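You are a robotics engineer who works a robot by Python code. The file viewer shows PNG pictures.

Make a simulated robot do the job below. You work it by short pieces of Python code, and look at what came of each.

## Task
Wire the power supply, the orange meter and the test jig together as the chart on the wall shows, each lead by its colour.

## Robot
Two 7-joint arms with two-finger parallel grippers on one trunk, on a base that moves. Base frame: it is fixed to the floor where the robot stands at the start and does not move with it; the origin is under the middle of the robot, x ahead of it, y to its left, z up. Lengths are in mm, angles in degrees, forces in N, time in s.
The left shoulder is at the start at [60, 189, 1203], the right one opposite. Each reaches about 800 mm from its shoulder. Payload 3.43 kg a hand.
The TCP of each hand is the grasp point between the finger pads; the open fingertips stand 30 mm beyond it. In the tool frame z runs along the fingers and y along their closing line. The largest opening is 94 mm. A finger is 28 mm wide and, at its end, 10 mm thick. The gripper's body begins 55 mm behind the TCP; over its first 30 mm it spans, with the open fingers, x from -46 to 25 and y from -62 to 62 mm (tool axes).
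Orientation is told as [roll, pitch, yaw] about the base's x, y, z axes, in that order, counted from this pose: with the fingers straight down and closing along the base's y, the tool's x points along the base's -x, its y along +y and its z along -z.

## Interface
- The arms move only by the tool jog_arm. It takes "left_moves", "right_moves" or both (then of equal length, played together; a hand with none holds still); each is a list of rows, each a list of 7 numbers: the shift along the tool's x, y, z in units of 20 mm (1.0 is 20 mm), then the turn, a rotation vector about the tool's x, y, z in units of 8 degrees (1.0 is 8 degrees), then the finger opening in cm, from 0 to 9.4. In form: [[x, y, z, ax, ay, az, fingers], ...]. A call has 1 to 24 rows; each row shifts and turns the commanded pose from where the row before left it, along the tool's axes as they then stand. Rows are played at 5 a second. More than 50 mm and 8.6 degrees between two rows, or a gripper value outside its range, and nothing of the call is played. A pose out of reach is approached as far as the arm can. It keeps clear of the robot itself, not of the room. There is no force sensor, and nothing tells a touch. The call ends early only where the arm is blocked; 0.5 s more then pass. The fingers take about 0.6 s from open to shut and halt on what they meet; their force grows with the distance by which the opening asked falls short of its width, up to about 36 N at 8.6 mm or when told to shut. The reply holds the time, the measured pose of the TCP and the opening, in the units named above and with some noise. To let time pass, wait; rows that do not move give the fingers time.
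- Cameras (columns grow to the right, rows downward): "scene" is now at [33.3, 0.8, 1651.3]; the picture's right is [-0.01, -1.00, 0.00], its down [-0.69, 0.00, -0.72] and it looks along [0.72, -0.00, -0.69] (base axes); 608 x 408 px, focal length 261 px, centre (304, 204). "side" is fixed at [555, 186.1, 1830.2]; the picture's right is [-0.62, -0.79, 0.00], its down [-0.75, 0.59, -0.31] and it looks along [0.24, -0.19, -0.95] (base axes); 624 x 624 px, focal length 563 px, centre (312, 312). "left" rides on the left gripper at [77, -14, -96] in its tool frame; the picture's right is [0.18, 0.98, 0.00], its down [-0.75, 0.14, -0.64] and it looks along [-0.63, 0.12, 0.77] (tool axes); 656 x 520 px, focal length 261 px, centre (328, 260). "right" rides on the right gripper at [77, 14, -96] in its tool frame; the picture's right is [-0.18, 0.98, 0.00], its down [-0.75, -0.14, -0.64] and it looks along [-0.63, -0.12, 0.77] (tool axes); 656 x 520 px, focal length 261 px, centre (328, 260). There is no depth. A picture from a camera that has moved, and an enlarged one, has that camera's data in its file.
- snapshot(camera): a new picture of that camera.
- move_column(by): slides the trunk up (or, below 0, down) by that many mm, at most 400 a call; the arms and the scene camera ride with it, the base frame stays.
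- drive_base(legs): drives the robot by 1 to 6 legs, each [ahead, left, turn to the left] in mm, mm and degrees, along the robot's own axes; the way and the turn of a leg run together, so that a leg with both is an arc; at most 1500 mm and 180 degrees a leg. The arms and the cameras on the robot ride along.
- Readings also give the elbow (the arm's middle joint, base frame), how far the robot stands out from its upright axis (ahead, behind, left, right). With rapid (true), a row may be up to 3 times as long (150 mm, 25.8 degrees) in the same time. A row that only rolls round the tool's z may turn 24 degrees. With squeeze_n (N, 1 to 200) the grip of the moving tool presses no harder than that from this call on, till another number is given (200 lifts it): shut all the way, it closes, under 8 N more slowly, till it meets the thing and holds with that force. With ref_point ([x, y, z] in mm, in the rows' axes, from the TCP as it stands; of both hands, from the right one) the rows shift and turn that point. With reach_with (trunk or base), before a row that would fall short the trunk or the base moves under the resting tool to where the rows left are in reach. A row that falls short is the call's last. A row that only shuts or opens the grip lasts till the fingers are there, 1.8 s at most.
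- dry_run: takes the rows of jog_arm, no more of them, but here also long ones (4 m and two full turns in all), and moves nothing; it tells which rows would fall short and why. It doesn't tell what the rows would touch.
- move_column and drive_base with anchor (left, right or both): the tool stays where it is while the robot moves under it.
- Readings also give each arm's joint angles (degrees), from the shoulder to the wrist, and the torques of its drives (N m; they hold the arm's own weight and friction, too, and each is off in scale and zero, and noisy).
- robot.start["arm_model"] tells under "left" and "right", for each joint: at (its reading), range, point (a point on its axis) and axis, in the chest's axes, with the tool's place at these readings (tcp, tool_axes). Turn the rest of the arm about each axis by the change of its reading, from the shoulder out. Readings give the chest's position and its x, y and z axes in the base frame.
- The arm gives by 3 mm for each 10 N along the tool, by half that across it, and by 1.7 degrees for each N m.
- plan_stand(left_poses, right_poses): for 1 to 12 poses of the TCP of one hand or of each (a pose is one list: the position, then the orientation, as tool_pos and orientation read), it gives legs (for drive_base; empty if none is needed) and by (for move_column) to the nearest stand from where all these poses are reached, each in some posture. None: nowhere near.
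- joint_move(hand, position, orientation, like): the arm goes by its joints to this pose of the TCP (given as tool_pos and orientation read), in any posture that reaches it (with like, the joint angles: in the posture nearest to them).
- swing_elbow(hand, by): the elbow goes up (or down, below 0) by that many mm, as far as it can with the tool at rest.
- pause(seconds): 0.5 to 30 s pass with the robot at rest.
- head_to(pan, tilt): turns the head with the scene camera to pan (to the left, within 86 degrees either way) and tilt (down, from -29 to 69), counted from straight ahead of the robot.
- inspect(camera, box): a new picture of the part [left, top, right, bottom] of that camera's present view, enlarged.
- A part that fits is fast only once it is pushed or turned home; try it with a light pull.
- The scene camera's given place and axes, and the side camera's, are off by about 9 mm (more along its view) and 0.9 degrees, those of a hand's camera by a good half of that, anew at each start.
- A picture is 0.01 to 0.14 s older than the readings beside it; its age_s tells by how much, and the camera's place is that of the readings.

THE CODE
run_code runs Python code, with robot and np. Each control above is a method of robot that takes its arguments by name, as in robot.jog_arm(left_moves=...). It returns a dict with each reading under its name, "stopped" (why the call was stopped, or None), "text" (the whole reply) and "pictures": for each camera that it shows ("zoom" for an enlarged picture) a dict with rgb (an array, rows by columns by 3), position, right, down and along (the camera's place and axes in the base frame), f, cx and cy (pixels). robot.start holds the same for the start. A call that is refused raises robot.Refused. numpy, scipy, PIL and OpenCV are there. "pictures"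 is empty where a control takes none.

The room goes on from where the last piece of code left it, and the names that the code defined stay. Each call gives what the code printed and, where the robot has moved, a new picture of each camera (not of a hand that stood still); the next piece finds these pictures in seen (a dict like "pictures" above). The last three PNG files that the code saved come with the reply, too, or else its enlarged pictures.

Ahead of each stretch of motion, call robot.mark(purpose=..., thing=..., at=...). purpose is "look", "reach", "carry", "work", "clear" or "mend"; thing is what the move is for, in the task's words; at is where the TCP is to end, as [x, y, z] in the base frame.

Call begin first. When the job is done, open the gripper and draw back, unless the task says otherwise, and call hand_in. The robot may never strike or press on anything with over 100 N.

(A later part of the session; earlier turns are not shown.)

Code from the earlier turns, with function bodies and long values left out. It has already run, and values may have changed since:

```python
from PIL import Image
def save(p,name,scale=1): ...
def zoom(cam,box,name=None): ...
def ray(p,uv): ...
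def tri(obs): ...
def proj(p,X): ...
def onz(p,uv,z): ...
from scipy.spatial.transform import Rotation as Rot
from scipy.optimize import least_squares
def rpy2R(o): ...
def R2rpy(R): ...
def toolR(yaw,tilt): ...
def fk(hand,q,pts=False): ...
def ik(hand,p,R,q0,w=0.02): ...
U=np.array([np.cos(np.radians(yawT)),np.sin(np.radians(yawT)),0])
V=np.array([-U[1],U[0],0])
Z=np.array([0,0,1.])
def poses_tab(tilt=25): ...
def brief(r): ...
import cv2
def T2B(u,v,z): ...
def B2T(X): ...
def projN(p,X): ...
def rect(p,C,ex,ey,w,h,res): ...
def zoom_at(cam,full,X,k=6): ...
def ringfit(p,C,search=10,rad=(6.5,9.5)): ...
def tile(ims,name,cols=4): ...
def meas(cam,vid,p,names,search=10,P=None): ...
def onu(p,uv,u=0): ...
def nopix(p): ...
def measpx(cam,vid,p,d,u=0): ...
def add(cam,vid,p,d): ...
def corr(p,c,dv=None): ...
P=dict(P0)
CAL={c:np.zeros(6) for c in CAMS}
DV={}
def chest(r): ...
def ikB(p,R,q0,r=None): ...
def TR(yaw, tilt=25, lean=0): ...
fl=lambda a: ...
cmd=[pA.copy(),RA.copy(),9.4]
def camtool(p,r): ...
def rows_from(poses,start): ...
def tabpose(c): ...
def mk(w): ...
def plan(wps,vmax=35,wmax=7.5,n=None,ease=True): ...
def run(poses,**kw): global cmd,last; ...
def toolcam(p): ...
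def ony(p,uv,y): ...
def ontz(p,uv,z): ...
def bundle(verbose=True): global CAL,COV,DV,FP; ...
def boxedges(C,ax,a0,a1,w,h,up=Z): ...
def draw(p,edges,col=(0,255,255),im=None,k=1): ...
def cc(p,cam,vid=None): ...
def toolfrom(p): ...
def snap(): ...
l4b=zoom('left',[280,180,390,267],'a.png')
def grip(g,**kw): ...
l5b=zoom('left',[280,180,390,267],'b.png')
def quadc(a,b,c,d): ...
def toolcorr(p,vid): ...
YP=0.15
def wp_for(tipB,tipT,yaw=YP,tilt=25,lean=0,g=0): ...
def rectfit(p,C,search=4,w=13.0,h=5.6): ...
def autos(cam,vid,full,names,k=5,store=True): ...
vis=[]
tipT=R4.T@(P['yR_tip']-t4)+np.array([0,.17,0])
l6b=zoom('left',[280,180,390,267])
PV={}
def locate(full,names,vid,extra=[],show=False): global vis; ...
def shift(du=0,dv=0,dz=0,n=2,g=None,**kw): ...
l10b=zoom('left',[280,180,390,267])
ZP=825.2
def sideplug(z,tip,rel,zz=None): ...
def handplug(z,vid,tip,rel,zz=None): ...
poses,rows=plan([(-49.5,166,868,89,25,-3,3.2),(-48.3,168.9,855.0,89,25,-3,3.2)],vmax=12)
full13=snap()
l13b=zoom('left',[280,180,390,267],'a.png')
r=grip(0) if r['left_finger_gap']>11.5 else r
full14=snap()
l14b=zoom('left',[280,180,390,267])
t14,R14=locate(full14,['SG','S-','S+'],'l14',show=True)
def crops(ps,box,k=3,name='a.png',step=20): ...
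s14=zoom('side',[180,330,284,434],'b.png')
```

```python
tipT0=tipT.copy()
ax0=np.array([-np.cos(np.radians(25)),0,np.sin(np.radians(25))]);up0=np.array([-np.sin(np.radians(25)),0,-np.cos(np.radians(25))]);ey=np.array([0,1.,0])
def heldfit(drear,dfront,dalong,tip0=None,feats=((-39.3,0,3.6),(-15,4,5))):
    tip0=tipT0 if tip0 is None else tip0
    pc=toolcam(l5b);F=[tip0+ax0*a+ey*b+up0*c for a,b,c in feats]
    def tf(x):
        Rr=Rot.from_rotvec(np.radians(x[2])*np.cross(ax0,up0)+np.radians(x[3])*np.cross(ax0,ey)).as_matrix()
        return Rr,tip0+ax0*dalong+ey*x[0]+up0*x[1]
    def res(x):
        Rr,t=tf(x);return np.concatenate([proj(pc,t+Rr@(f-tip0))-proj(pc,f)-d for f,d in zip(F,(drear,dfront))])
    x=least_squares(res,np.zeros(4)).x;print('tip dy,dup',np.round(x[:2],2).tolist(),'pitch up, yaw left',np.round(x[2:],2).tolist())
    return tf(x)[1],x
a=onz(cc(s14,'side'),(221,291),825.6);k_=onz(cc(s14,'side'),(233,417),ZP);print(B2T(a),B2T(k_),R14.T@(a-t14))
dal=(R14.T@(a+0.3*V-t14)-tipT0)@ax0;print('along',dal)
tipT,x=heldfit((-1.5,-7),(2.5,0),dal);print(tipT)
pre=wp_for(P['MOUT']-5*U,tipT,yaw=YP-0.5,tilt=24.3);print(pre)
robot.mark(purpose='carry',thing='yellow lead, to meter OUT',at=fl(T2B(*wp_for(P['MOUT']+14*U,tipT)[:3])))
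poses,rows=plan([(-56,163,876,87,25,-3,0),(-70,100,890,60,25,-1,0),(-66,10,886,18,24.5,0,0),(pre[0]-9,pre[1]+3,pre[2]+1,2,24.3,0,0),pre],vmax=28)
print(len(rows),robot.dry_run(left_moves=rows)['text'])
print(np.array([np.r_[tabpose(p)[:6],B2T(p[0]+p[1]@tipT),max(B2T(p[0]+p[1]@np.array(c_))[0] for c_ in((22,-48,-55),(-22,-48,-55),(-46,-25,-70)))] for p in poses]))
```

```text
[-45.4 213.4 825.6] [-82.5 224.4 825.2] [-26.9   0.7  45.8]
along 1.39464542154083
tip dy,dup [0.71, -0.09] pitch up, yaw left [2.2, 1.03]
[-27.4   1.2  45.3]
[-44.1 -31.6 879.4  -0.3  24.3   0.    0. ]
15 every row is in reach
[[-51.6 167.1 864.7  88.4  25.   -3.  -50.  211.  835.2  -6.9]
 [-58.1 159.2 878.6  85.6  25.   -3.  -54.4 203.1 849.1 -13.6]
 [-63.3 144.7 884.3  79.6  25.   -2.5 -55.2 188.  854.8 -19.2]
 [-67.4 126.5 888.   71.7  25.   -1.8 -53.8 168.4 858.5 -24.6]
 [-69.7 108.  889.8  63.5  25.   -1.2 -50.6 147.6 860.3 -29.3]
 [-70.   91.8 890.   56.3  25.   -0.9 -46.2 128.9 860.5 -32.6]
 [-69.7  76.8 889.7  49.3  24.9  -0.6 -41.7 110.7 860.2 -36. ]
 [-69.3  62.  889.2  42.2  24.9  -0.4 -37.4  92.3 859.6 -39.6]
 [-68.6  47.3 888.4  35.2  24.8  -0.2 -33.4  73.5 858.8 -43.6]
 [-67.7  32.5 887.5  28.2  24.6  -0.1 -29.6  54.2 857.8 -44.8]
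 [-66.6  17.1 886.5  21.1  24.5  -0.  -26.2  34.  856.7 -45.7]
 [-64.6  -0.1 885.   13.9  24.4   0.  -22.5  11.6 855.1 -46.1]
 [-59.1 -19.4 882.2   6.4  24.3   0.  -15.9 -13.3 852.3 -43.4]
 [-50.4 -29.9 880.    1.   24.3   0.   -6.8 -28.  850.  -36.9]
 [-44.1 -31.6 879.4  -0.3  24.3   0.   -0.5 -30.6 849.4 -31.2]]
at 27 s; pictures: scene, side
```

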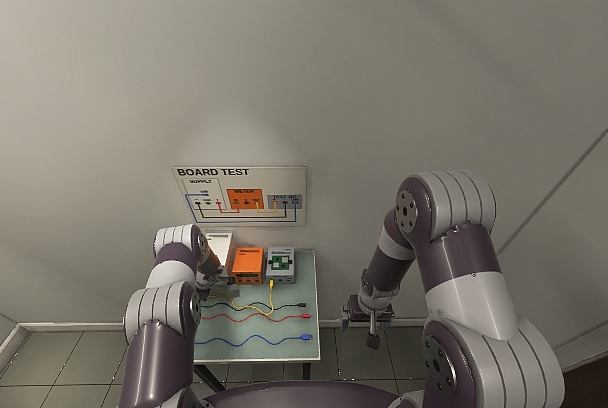

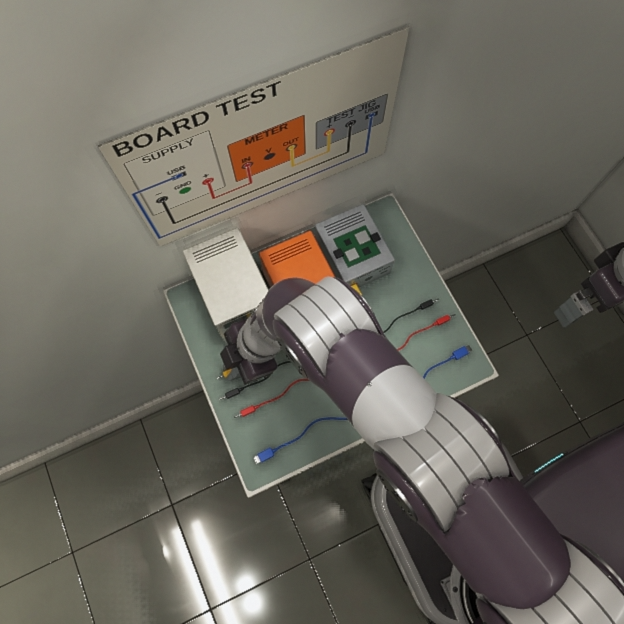

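```python
tipT=tipT-np.array([0,.2,0])
pre=wp_for(P['MOUT']-5.5*U,tipT,yaw=-0.7,tilt=23.5);print(pre)
poses,rows=plan([(-56,163,876,87,25,-3,0),(-72,105,890,56,25,-1,0),(-68,12,886,15,24,0,0),(pre[0]-9,pre[1]+3,pre[2]+1,1,23.5,0,0),pre],vmax=28)
r=run(poses);full15=snap()
t15,R15=locate(full15,['JU','J-','MV','MIN','S+','SG','S-','SU'],'l15',show=True)
print('tip - socket',np.round(B2T(t15+R15@tipT)-B2T(P['MOUT']),2).tolist())
l15b=zoom('left',[280,180,390,267]);crops([l14b,l15b],(270,125,420,450))
```

```text
[-44.2 -31.1 880.   -0.7  23.5   0.    0. ]
t 30.4 rows 15 stop None 
 cmd [-44.2 -31.1 880.   -0.7  23.5   0.    0. ] 
 meas [-44.9 -31.8 880.8  -0.5  23.4   0.2   9.7] q [-3.3, 55.9, 39.9, 77.1, 4.6, -16.4, -2.1] tq [-2.07, -14.01, -7.27, -1.44, -0.23, -0.69, 0.16] chest z 1295.0
 from picture [-43.3, -31.18, 882.09, -0.72, 23.36, 0.21]
 located [-43.93, -31.36, 880.48, -0.69, 23.28, 0.28] dv [-0.12, -1.59, 0.14, 0.06, 0.07, 0.06] 
  res {'JU': [-0.02, -0.04], 'J-': [0.05, -0.02], 'MV': [-2.47, 5.62], 'MIN': [0.05, 0.0], 'S+': [0.02, -0.0], 'SG': [0.0, -0.0], 'S-': [0.01, -0.01], 'SU': [0.0, -0.05]}
tip - socket [-5.33, -0.11, 0.3]
at 30 s; pictures: scene, left, side, v.png, a.png
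```

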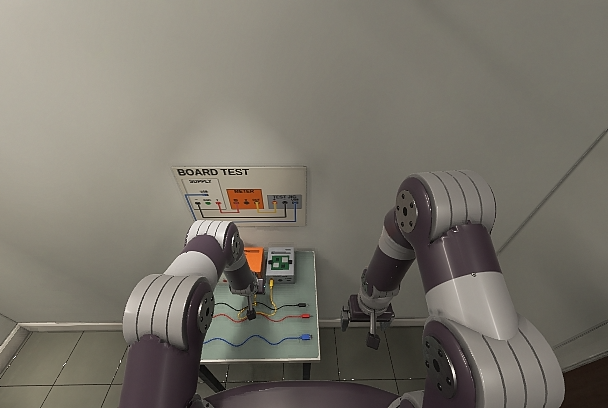

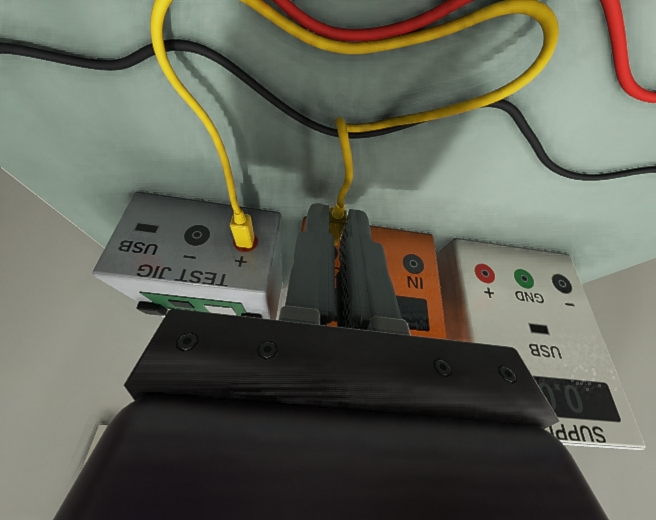

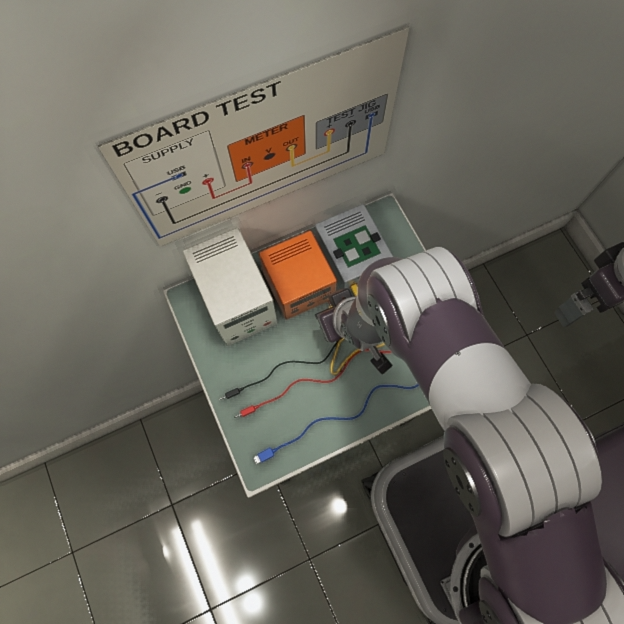

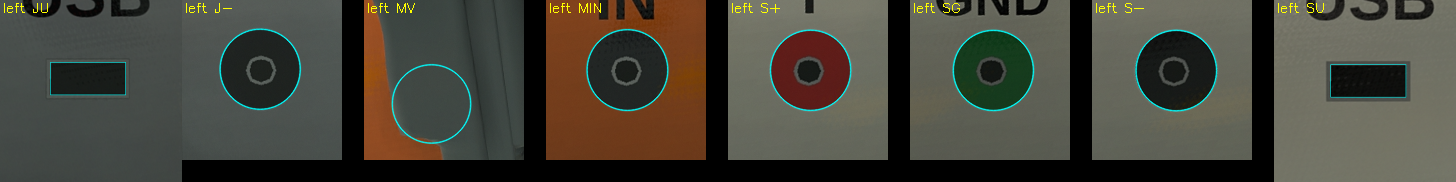

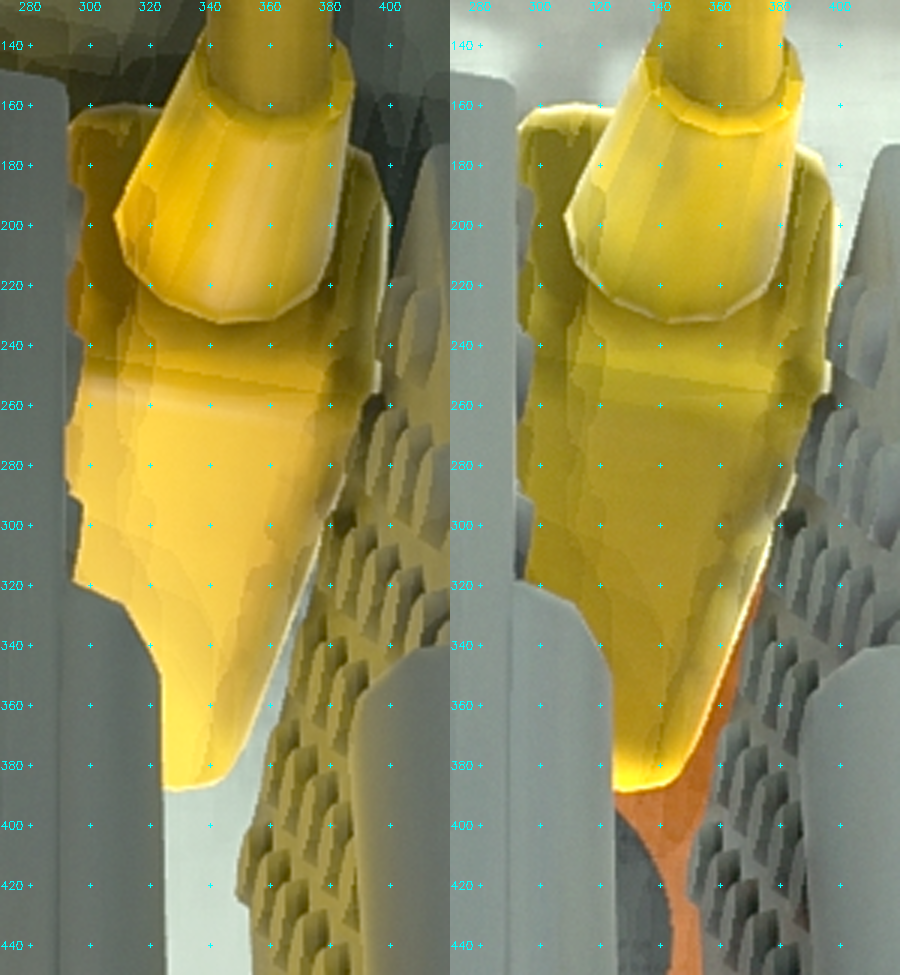

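```python
def locate(full,names,vid,extra=[],show=False):
    global vis
    vis=[];import io,contextlib
    with contextlib.redirect_stdout(io.StringIO()): obs=autos('left',vid,full,names,store=False)
    obs=obs+extra
    def res(d,raw=False):
        e=[]
        for o in obs:
            q=corr(o[2],CAL['left'],d);w=(P[o[3]]-q['position'])@q['along']
            e.append((proj(q,P[o[3]])-o[4])*w/q['f'])
        if raw: return np.array(e)
        return np.r_[np.ravel(e)/.1,d/np.array([1,1,1,.2,.2,.2])]
    drop=[]
    while True:
        s=least_squares(res,np.zeros(6),loss='soft_l1');e=np.linalg.norm(res(s.x,True),axis=1)
        if e.max()<.35 or len(obs)<=3: break
        k=int(e.argmax());drop.append((obs[k][3],round(e[k],2)));obs=obs[:k]+obs[k+1:]
    DV[vid]=s.x;PV[vid]=obs
    t,R=toolcorr(full,vid)
    print(' located',np.round(tabpose([t,R,0])[:6],2).tolist(),'max res',round(e.max(),2),'n',len(obs),'dropped',drop)
    if show: tile(vis,'v.png',9)
    return t,R
NV=[100]
def where(sock,names,show=False):
    NV[0]+=1;f=robot.snapshot(camera='left')['pictures']['left'];t,R=locate(f,names,f'v{NV[0]}',show=show)
    d=B2T(t+R@tipT)-B2T(P[sock]);print(' tip - socket',np.round(d,2).tolist());return d,t,R
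def enter(sock,names,d,depth=4.5,lag=1.5):
    p0=cmd[0].copy();c=-d[1]*V-d[2]*Z;L=-d[0]+depth+lag
    run([[p0+U*L*a+c*b,cmd[1],cmd[2]] for a,b in((.2,1),(.55,1),(.85,1),(1,1))])
    return where(sock,names)
def home(sock,names,d,t,depth=13.85,over=7.0):
    uh=B2T(t)[0]+depth-d[0];L=uh+over-B2T(cmd[0])[0];p0=cmd[0].copy()
    run([[p0+U*L*a,cmd[1],cmd[2]] for a in(.25,.5,.72,.9,1)])
    return where(sock,names)
def pull(sock,names,t,back=3.0):
    L=B2T(t)[0]-0.4-back-B2T(cmd[0])[0];p0=cmd[0].copy()
    run([[p0+U*L*a,cmd[1],cmd[2]] for a in(.45,.85,1)])
    return where(sock,names)
LM=['JU','J-','MIN','S+','SG','S-','SU']
d,t,R=where('MOUT',LM)
robot.mark(purpose='work',thing='yellow lead, press into meter OUT',at=fl(T2B(*wp_for(P['MOUT']+14*U,tipT)[:3])))
d,t,R=enter('MOUT',LM,d)
if d[0]>3.0:
    d,t,R=home('MOUT',LM,d,t)
l16b=zoom('left',[280,180,390,267]);crops([l15b,l16b,l10b],(270,125,420,450))
```

```text
located [-43.97, -31.28, 880.5, -0.72, 23.26, 0.27] max res 0.03 n 7 dropped []
 tip - socket [-5.38, -0.06, 0.31]
t 31.4 rows 4 stop None 
 cmd [-32.8 -31.  879.7  -0.7  23.5   0.    0. ] 
 meas [-34.9 -31.  879.5  -0.4  23.2   0.3   9.7] q [-3.2, 57.3, 38.4, 75.2, 5.2, -14.2, -2.7] tq [-2.55, -15.44, -8.8, -3.17, -0.25, -1.14, 0.17] chest z 1295.0
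 located [-33.79, -30.89, 880.28, -0.62, 23.09, 0.26] max res 0.03 n 7 dropped []
 tip - socket [4.71, 0.41, -0.05]
t 32.7 rows 5 stop None 
 cmd [-17.6 -31.  879.7  -0.7  23.5   0.    0. ] 
 meas [-25.3 -31.1 879.7  -0.5  22.7   0.3   9.7] q [-3.0, 59.0, 36.5, 73.0, 6.2, -11.2, -3.8] tq [-2.09, -18.55, -12.72, -6.92, -0.16, -2.93, 0.12] chest z 1295.3
 located [-23.85, -30.87, 880.5, -0.59, 22.6, 0.27] max res 0.04 n 7 dropped []
 tip - socket [14.38, 0.46, -0.2]
at 33 s; pictures: scene, left, side, a.png
```

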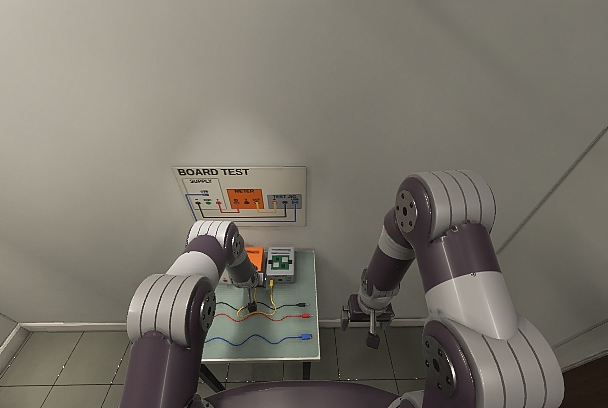

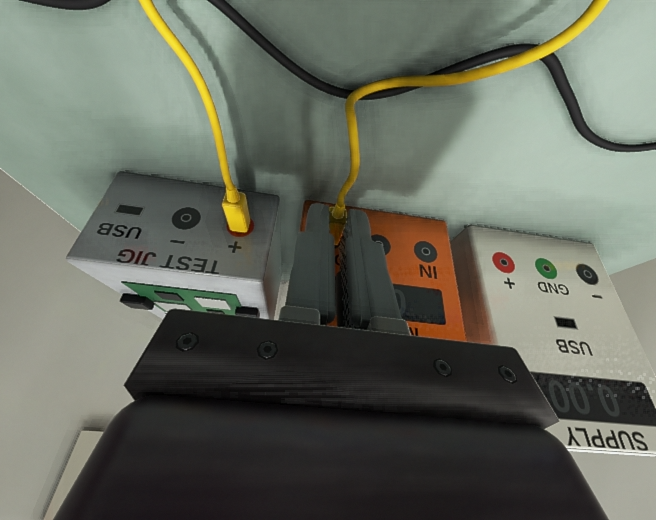

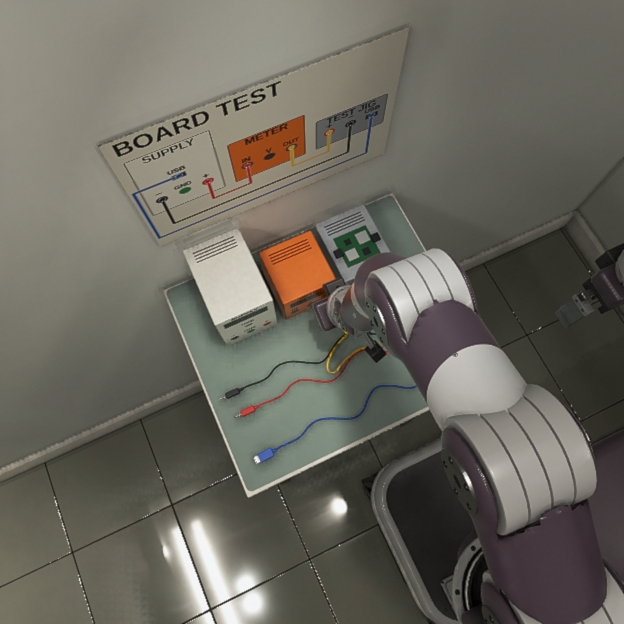

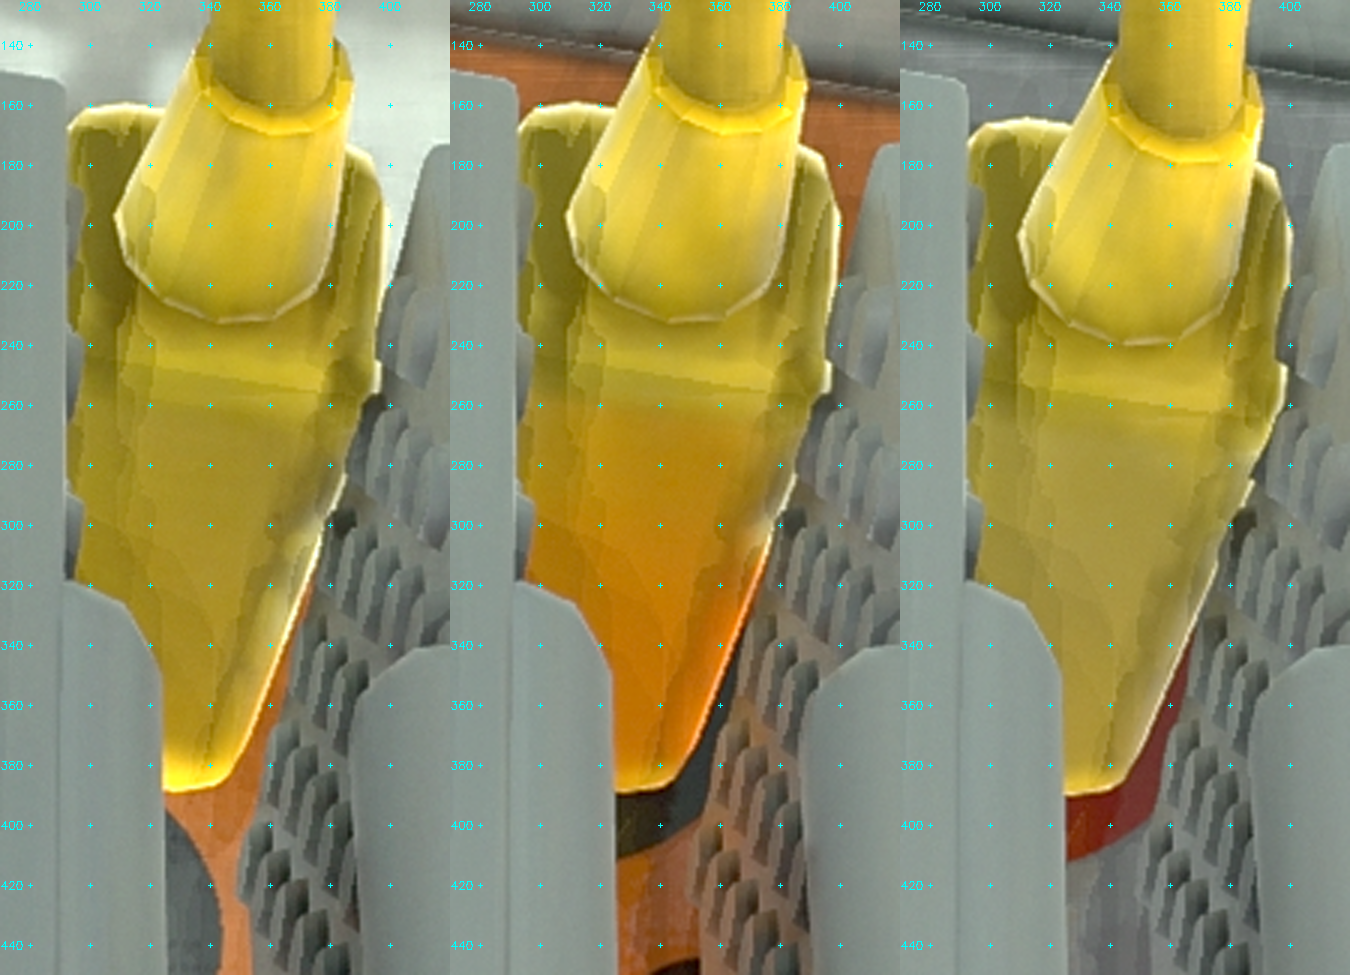

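```python
d,t,R=pull('MOUT',LM,t)
cW=zoom('scene',[185,270,330,367],'a.png')
sW=zoom('side',[210,290,410,490],'b.png')
```

```text
t 33.4 rows 3 stop None 
 cmd [-27.2 -31.  879.7  -0.7  23.5   0.    0. ] 
 meas [-25.7 -31.  879.3  -0.4  23.5   0.2   9.7] q [-3.1, 58.1, 37.6, 73.9, 5.4, -13.2, -3.0] tq [-2.82, -14.41, -6.5, -0.81, -0.1, -0.08, 0.1] chest z 1295.2
 located [-24.29, -30.81, 880.1, -0.62, 23.33, 0.22] max res 0.06 n 7 dropped []
 tip - socket [14.34, 0.46, -0.04]
at 33 s; pictures: scene, side, a.png, b.png
```

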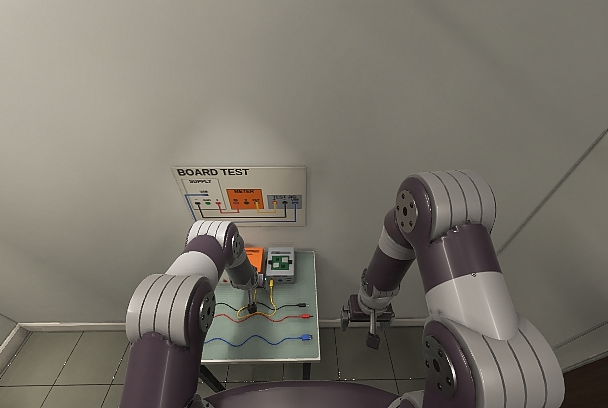

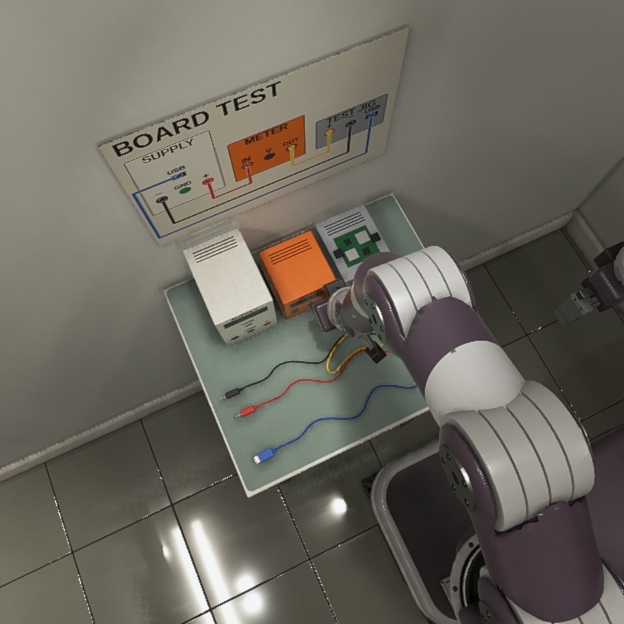

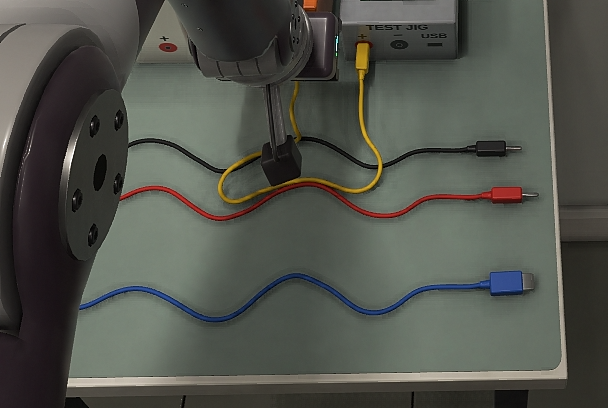

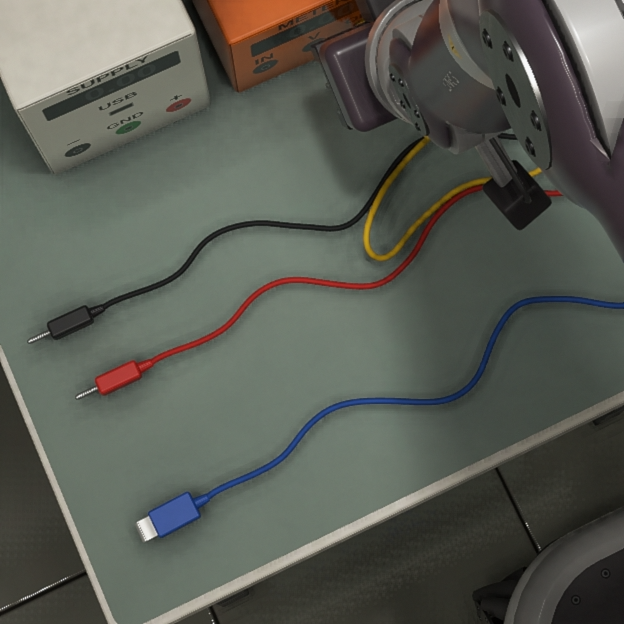

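```python
c2b=zoom('scene',[235,285,336,353])
def markpts(p,names,name):
    im=p['rgb'].copy()
    for n in names:
        a=proj(p,P[n]);cv2.circle(im,(int(a[0]*16-8),int(a[1]*16-8)),40,(0,255,255),1,cv2.LINE_AA,4)
    Image.fromarray(im).resize((im.shape[1]*2,im.shape[0]*2),Image.LANCZOS).save(name)
markpts(cc(c2b,'scene'),['rR_tip','rR_rel','kR_tip','kR_rel','bR_rel','JU','J-'],'a.png')
for n in P:
    if n[0] in'rkb' and n[2]=='_': print(n,B2T(P[n]))
```

```text
kL_tip [-83.4 224.6 825.1]
rL_tip [-124.1  211.5  825. ]
kR_tip [ -81.3 -227.9  825.1]
rR_tip [-121.7 -240.8  825.1]
kL_rel [-82.6 176.8 825. ]
rL_rel [-123.8  163.6  825.1]
bL_rel [-206.6  164.9  824.5]
kR_rel [ -81.5 -180.   824.9]
rR_rel [-121.8 -192.8  824.9]
bR_rel [-191.7 -191.4  823.9]
at 33 s; pictures: a.png
```

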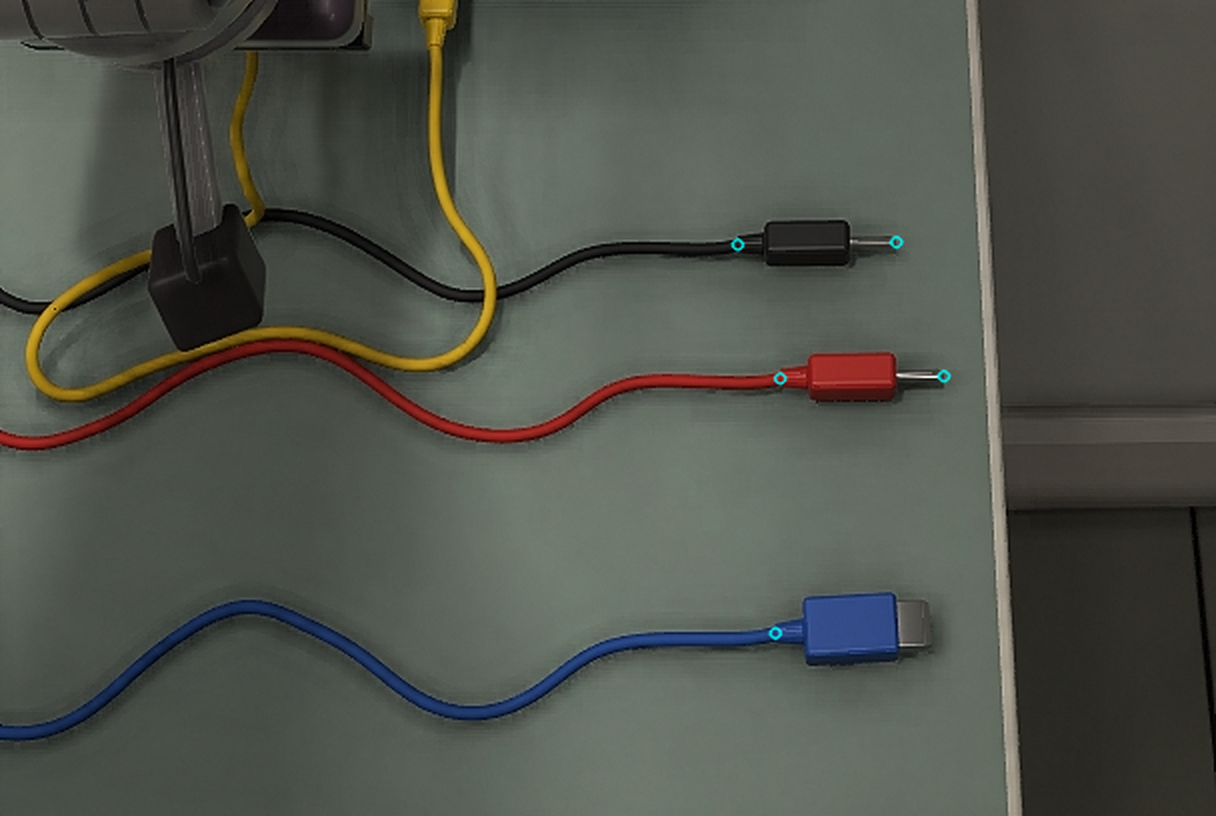

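```python
robot.mark(purpose='clear',thing='yellow lead, left plug',at=fl(T2B(-40,-31,902)))
r=grip(2.0)
tip=B2T(P['rR_tip'])
G=(tip[0]-.4,tip[1]+41.7,854.6,-89.9,25,0,2.4)
robot.mark(purpose='reach',thing='red lead, right plug',at=fl(T2B(*G[:3])))
poses,rows=plan([(-39,-31,902,-0.7,24,0,2.0),(-85,-100,920,-40,25,0,2.4),(G[0]+3,G[1]+12,890,-84,25,0,2.4),(G[0],G[1]+2,868,-89.9,25,0,2.4),G],vmax=28)
print(len(rows),robot.dry_run(left_moves=rows)['text'])
r=run(poses);full17=snap()
l17b=zoom('left',[280,180,390,267]);tile([l4b['rgb'],l17b['rgb']],'a.png')
```

```text
t 34.0 rows 1 stop None 
 cmd [-27.2 -31.  879.7  -0.7  23.5   0.    2. ] 
 meas [-27.  -31.5 880.5  -0.6  23.5  -0.3  20. ] q [-2.9, 57.9, 38.0, 74.0, 3.2, -13.5, -0.8] tq [-1.88, -13.97, -8.07, -2.22, -0.22, -0.54, 0.19] chest z 1295.7
18 every row is in reach
t 38.0 rows 18 stop None 
 cmd [-122.1 -199.1  854.6  -89.9   25.     0.     2.4] 
 meas [-123.1 -200.4  853.9  -89.9   25.    -0.2   23.8] q [-16.0, 71.5, 20.1, 82.3, -87.4, -24.0, 14.8] tq [-2.44, -14.74, -7.4, -1.73, -0.02, -0.55, 0.09] chest z 1295.7
 from picture [-122.15, -199.8, 855.38, -89.87, 24.87, -0.16]
at 38 s; pictures: scene, left, side, a.png
```

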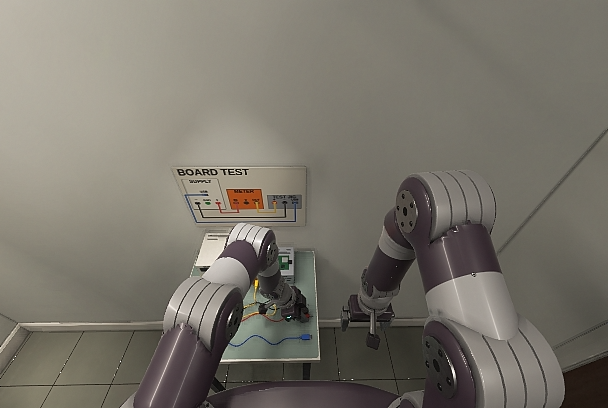

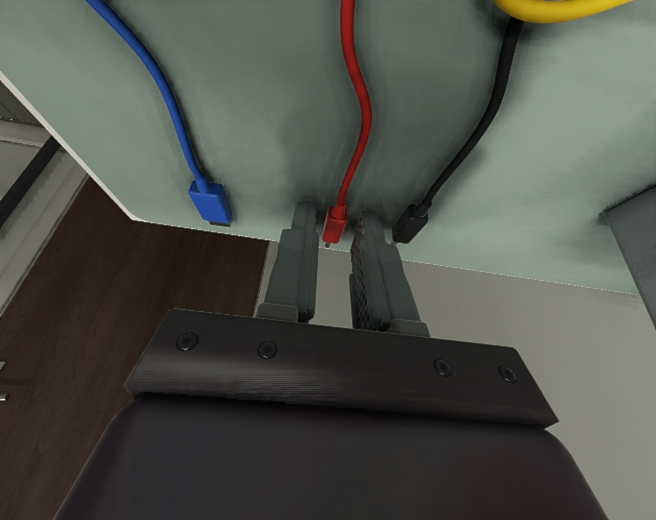

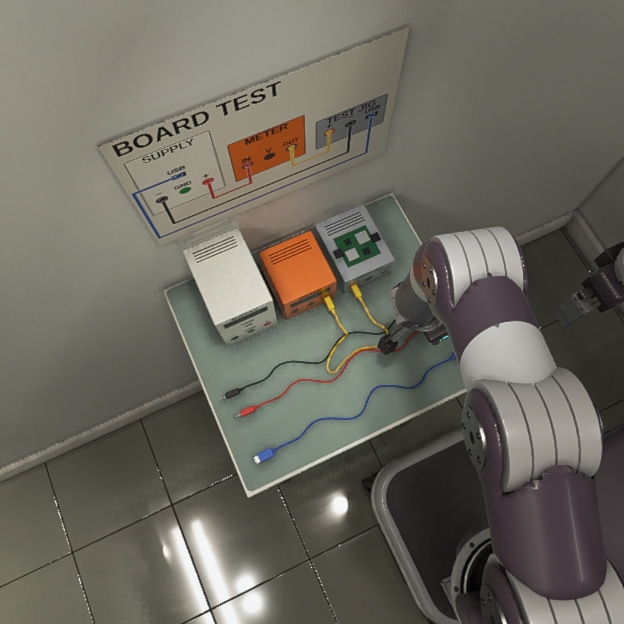

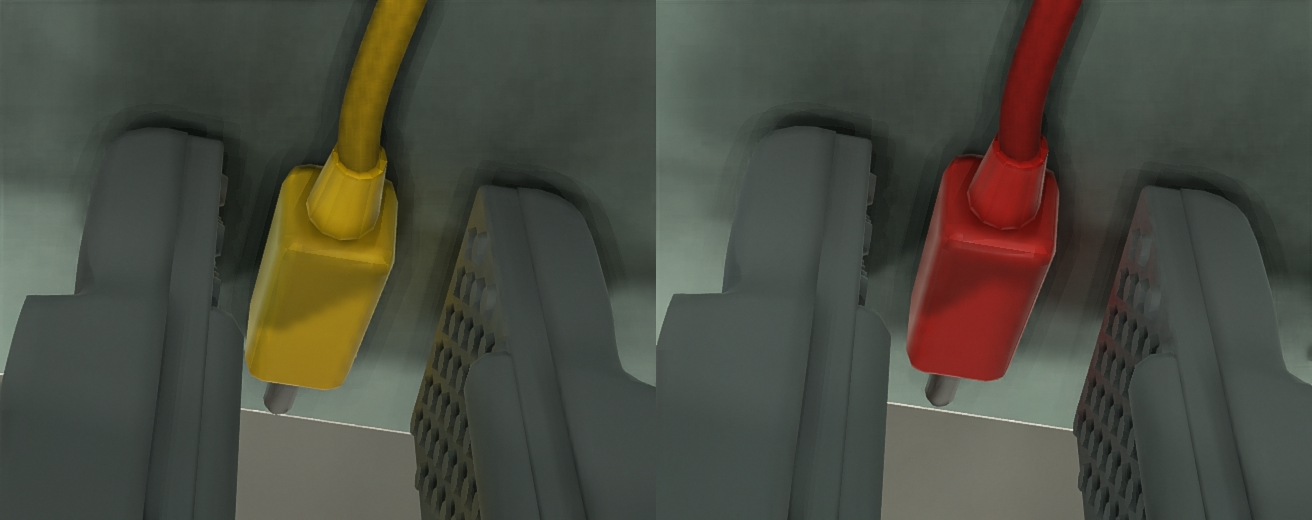

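```python
l17c=zoom('left',[160,150,270,237]);l17d=zoom('left',[370,170,480,257])
r=grip(0);full18=snap()
l18b=zoom('left',[280,180,390,267]);crops([l5b,l18b],(270,125,420,410),name='a.png')
tile([l17c['rgb'],l17d['rgb']],'b.png')
```

```text
t 38.5 rows 1 stop None 
 cmd [-122.1 -199.1  854.6  -89.9   25.     0.     0. ] 
 meas [-123.2 -200.5  854.1  -89.9   25.    -0.3    9.9] q [-16.0, 71.5, 20.0, 82.4, -87.6, -23.9, 15.1] tq [-2.05, -14.61, -7.17, -1.51, -0.01, -0.6, 0.11] chest z 1295.7
 from picture [-122.29, -200.0, 855.61, -89.89, 24.84, -0.22]
at 39 s; pictures: scene, left, side, a.png, b.png
```

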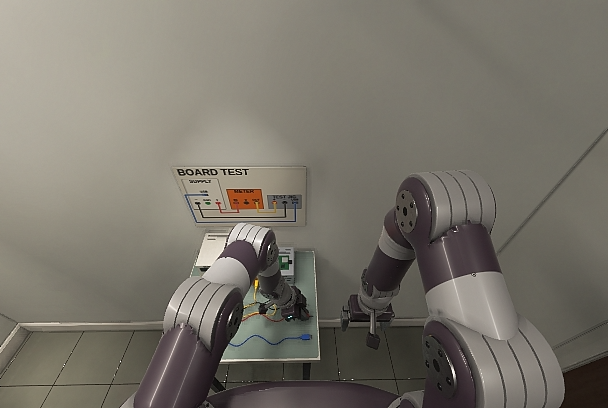

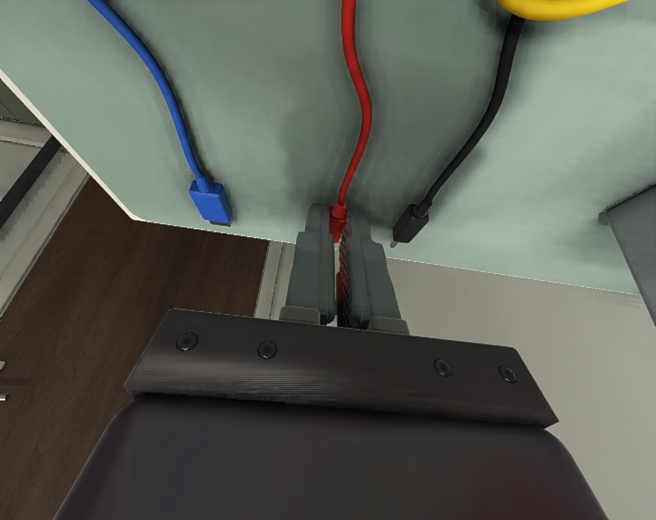

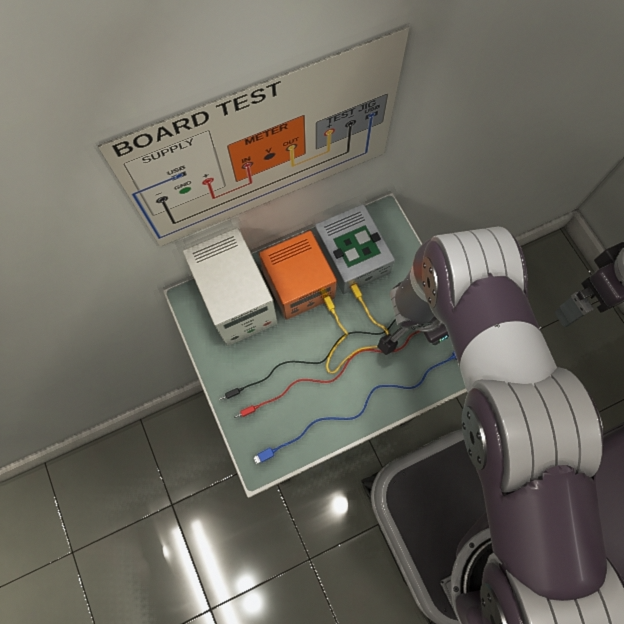

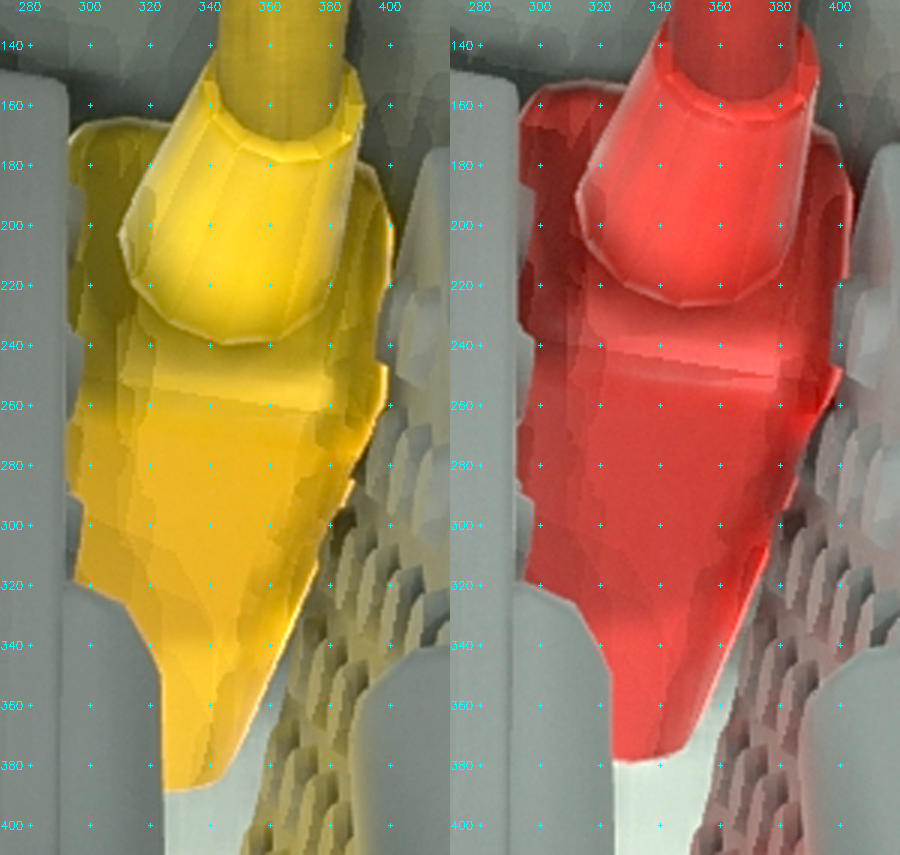

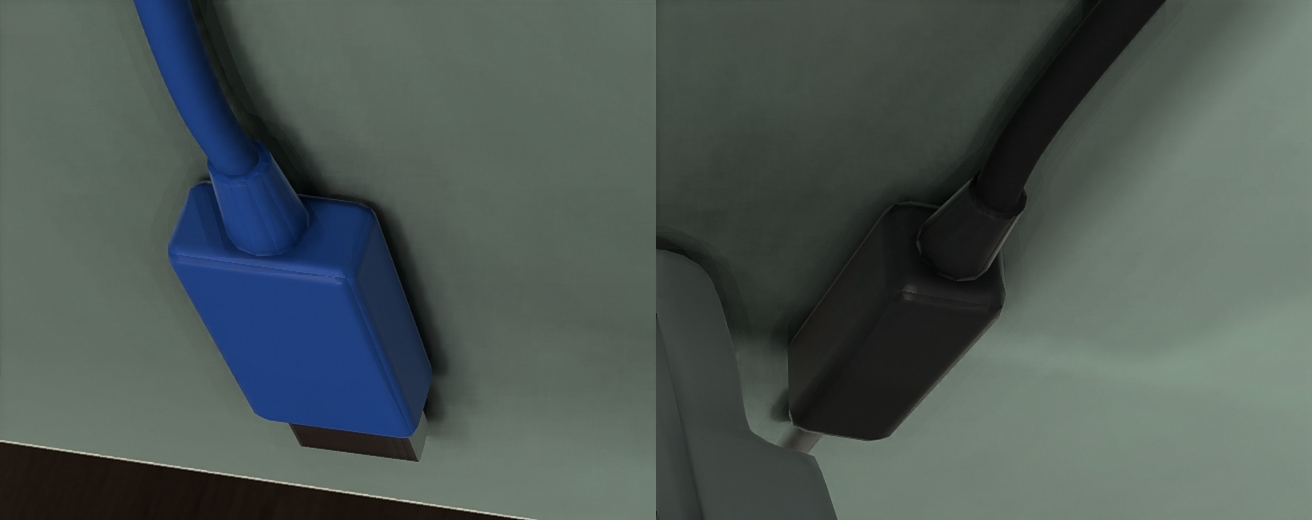

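```python
def withpose(z,f):
    q=nopix(z)
    for k in('position','right','down','along'): q[k]=f[k]
    return q
def EX(vid,f,z,d): return [('left',vid,withpose(z,f),n,np.array(uv,float)) for n,uv in d.items()]
ex=EX('l17',full17,l17c,{'bR_rel':(239,157)})+EX('l17',full17,l17d,{'kR_rel':(343,192)})+EX('l17',full17,l17b,{'rR_rel':(365,146.5),'rR_tip':(284.5,400)})
t17,R17=locate(full17,[],'l17',ex)
tt=R17.T@(P['rR_tip']-t17);dal=(tt-tipT0)@ax0;print(tt,dal,(tt-tipT0)@up0)
tipT,x=heldfit((3,-12.5),(2.5,-9),dal)
BIAS=np.array([0,-.35,0])+up0*.1
tipT=tipT+BIAS;print(tipT)
pre=wp_for(P['MIN']-5.5*U,tipT,yaw=YP-x[3]*.7,tilt=25.2-x[2]*.7);print(pre)
robot.mark(purpose='carry',thing='red lead, to meter IN',at=fl(T2B(*wp_for(P['MIN']+14*U,tipT)[:3])))
poses,rows=plan([(-124,-193,876,-85,25,0,0),(-128,-125,897,-48,25,0,0),(-100,-10,899,-10,25,0,0),(pre[0]-14,pre[1]-2,pre[2]+4,pre[3],pre[4],0,0),pre],vmax=30)
print(len(rows),robot.dry_run(left_moves=rows)['text'])
r=run(poses)
LM=['JU','J-','S+','SG','S-','SU']
d,t,R=where('MIN',LM,show=True)
l19b=zoom('left',[280,180,390,267]);crops([l18b,l19b],(270,125,420,450))
```

```text
located [-121.88, -199.24, 854.87, -89.77, 24.78, -0.18] max res 0.18 n 3 dropped [('rR_tip', np.float64(0.57))]
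[-25.3   0.1  44.4] -0.9497008978987681 -0.2026505535912011
tip dy,dup [0.04, -0.46] pitch up, yaw left [0.39, 0.0]
[-25.2   0.2  44.6]
[-42.9  33.3 879.2   0.1  24.9   0.    0. ]
15 every row is in reach
t 41.9 rows 15 stop None 
 cmd [-42.9  33.3 879.2   0.1  24.9   0.    0. ] 
 meas [-42.   32.7 879.8   0.3  25.1  -0.1   9.9] q [7.3, 56.5, 40.5, 76.1, -10.0, -18.4, 3.0] tq [-2.36, -14.84, -6.86, -1.59, -0.05, -0.71, 0.15] chest z 1295.7
 located [-41.97, 33.92, 878.37, -0.01, 25.11, -0.08] max res 0.02 n 6 dropped []
 tip - socket [-4.52, 0.45, -0.68]
at 42 s; pictures: scene, left, side, v.png, a.png
```

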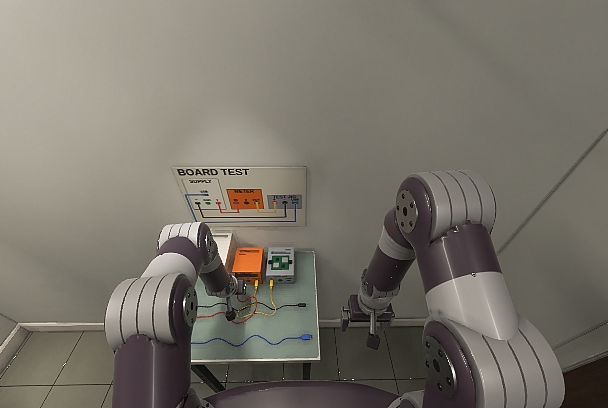

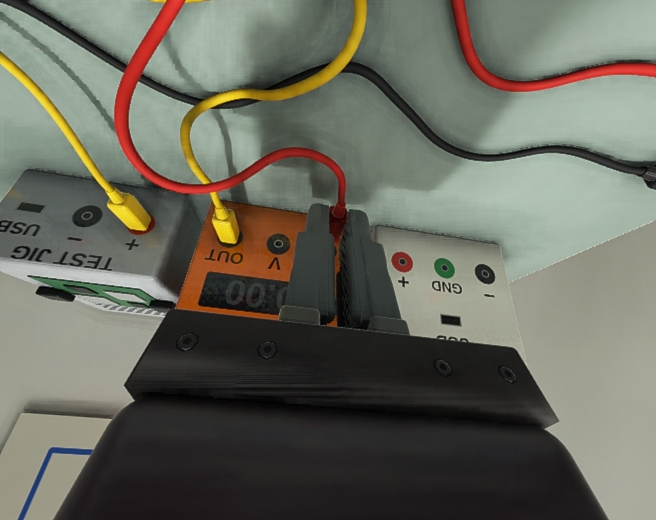

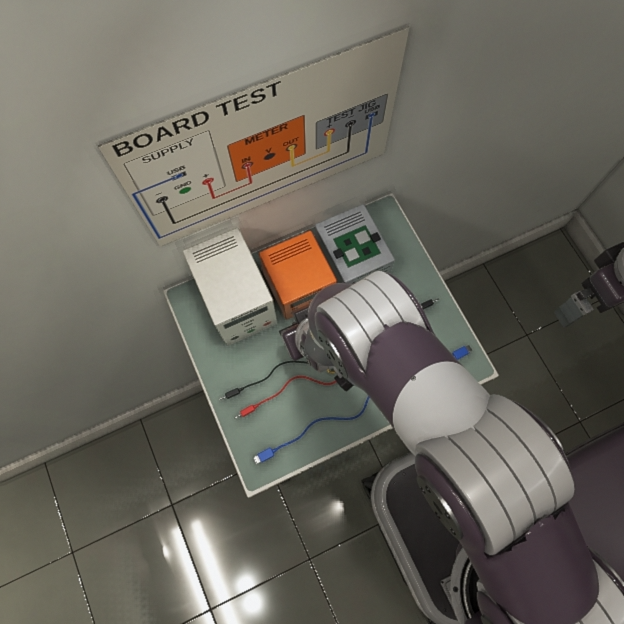

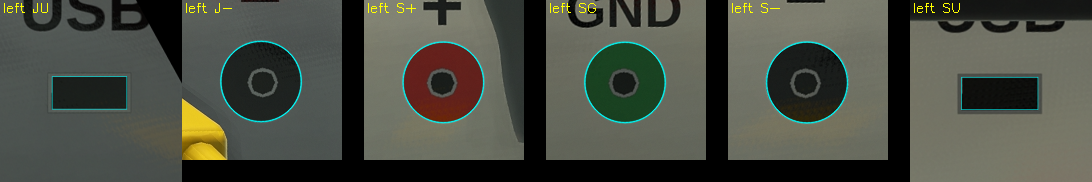

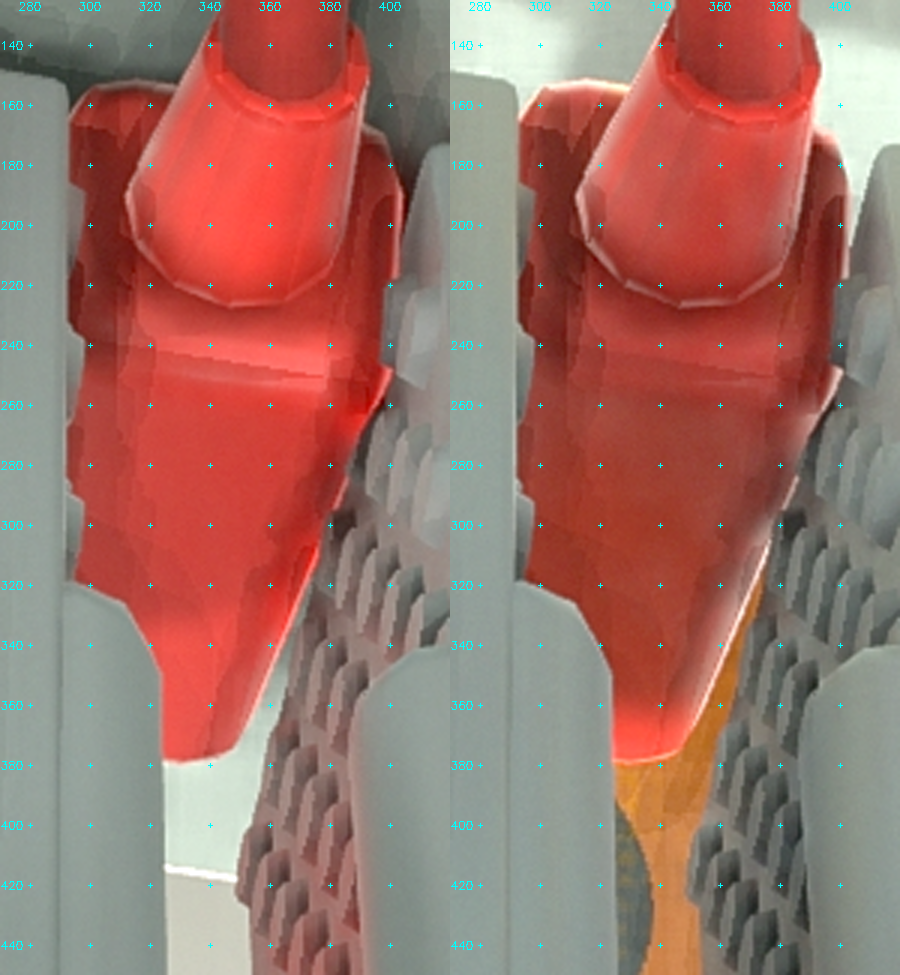

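```python
def plug_in(sock,LM,d,thing,depth=13.85):
    robot.mark(purpose='work',thing=thing,at=fl(cmd[0]+U*(depth-d[0])))
    d,t,R=enter(sock,LM,d)
    if d[0]<3.0: print('held back at the entry');return d,t,R
    d,t,R=home(sock,LM,d,t,depth)
    if d[0]<depth-.8: print('not home yet');return d,t,R
    global lhome
    lhome=zoom('left',[280,180,390,267])
    return pull(sock,LM,t)
d,t,R=plug_in('MIN',LM,d,'red lead, press into meter IN')
l20b=zoom('left',[280,180,390,267]);crops([l19b,l20b,l10b],(270,125,420,450))
s20=zoom('side',[205,360,309,464],'b.png')
```

```text
t 43.2 rows 4 stop None 
 cmd [-32.3  32.9 879.9   0.1  24.9   0.    0. ] 
 meas [-33.6  34.1 878.7   0.   24.9  -0.2   9.9] q [7.0, 57.3, 39.2, 74.9, -10.9, -16.6, 4.1] tq [-1.74, -15.88, -8.6, -2.96, -0.07, -1.2, 0.12] chest z 1295.7
 located [-33.31, 33.46, 879.64, -0.09, 24.77, -0.13] max res 0.02 n 6 dropped []
 tip - socket [3.96, -0.09, 0.33]
t 44.4 rows 5 stop None 
 cmd [-16.4  32.9 879.9   0.1  24.9   0.    0. ] 
 meas [-23.4  33.  879.2   0.2  24.2  -0.1   9.9] q [6.7, 59.3, 36.7, 72.7, -12.5, -12.9, 6.2] tq [-3.07, -19.54, -14.31, -7.71, -0.15, -3.1, 0.14] chest z 1294.9
 located [-23.19, 33.34, 880.46, -0.09, 23.83, -0.21] max res 0.12 n 5 dropped [('J-', np.float64(1.27))]
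 tip - socket [13.59, -0.26, 0.48]
t 45.1 rows 3 stop None 
 cmd [-26.6  32.9 879.9   0.1  24.9   0.    0. ] 
 meas [-23.9  33.1 878.8  -0.   25.   -0.1   9.9] q [6.9, 58.3, 37.9, 73.6, -11.7, -15.0, 5.2] tq [-1.42, -14.86, -7.17, -1.65, -0.17, -0.38, 0.14] chest z 1295.3
 located [-23.39, 33.49, 879.83, -0.17, 24.73, -0.22] max res 0.06 n 5 dropped [('J-', np.float64(0.81))]
 tip - socket [13.86, -0.17, 0.49]
at 45 s; pictures: scene, left, side, a.png, b.png
```

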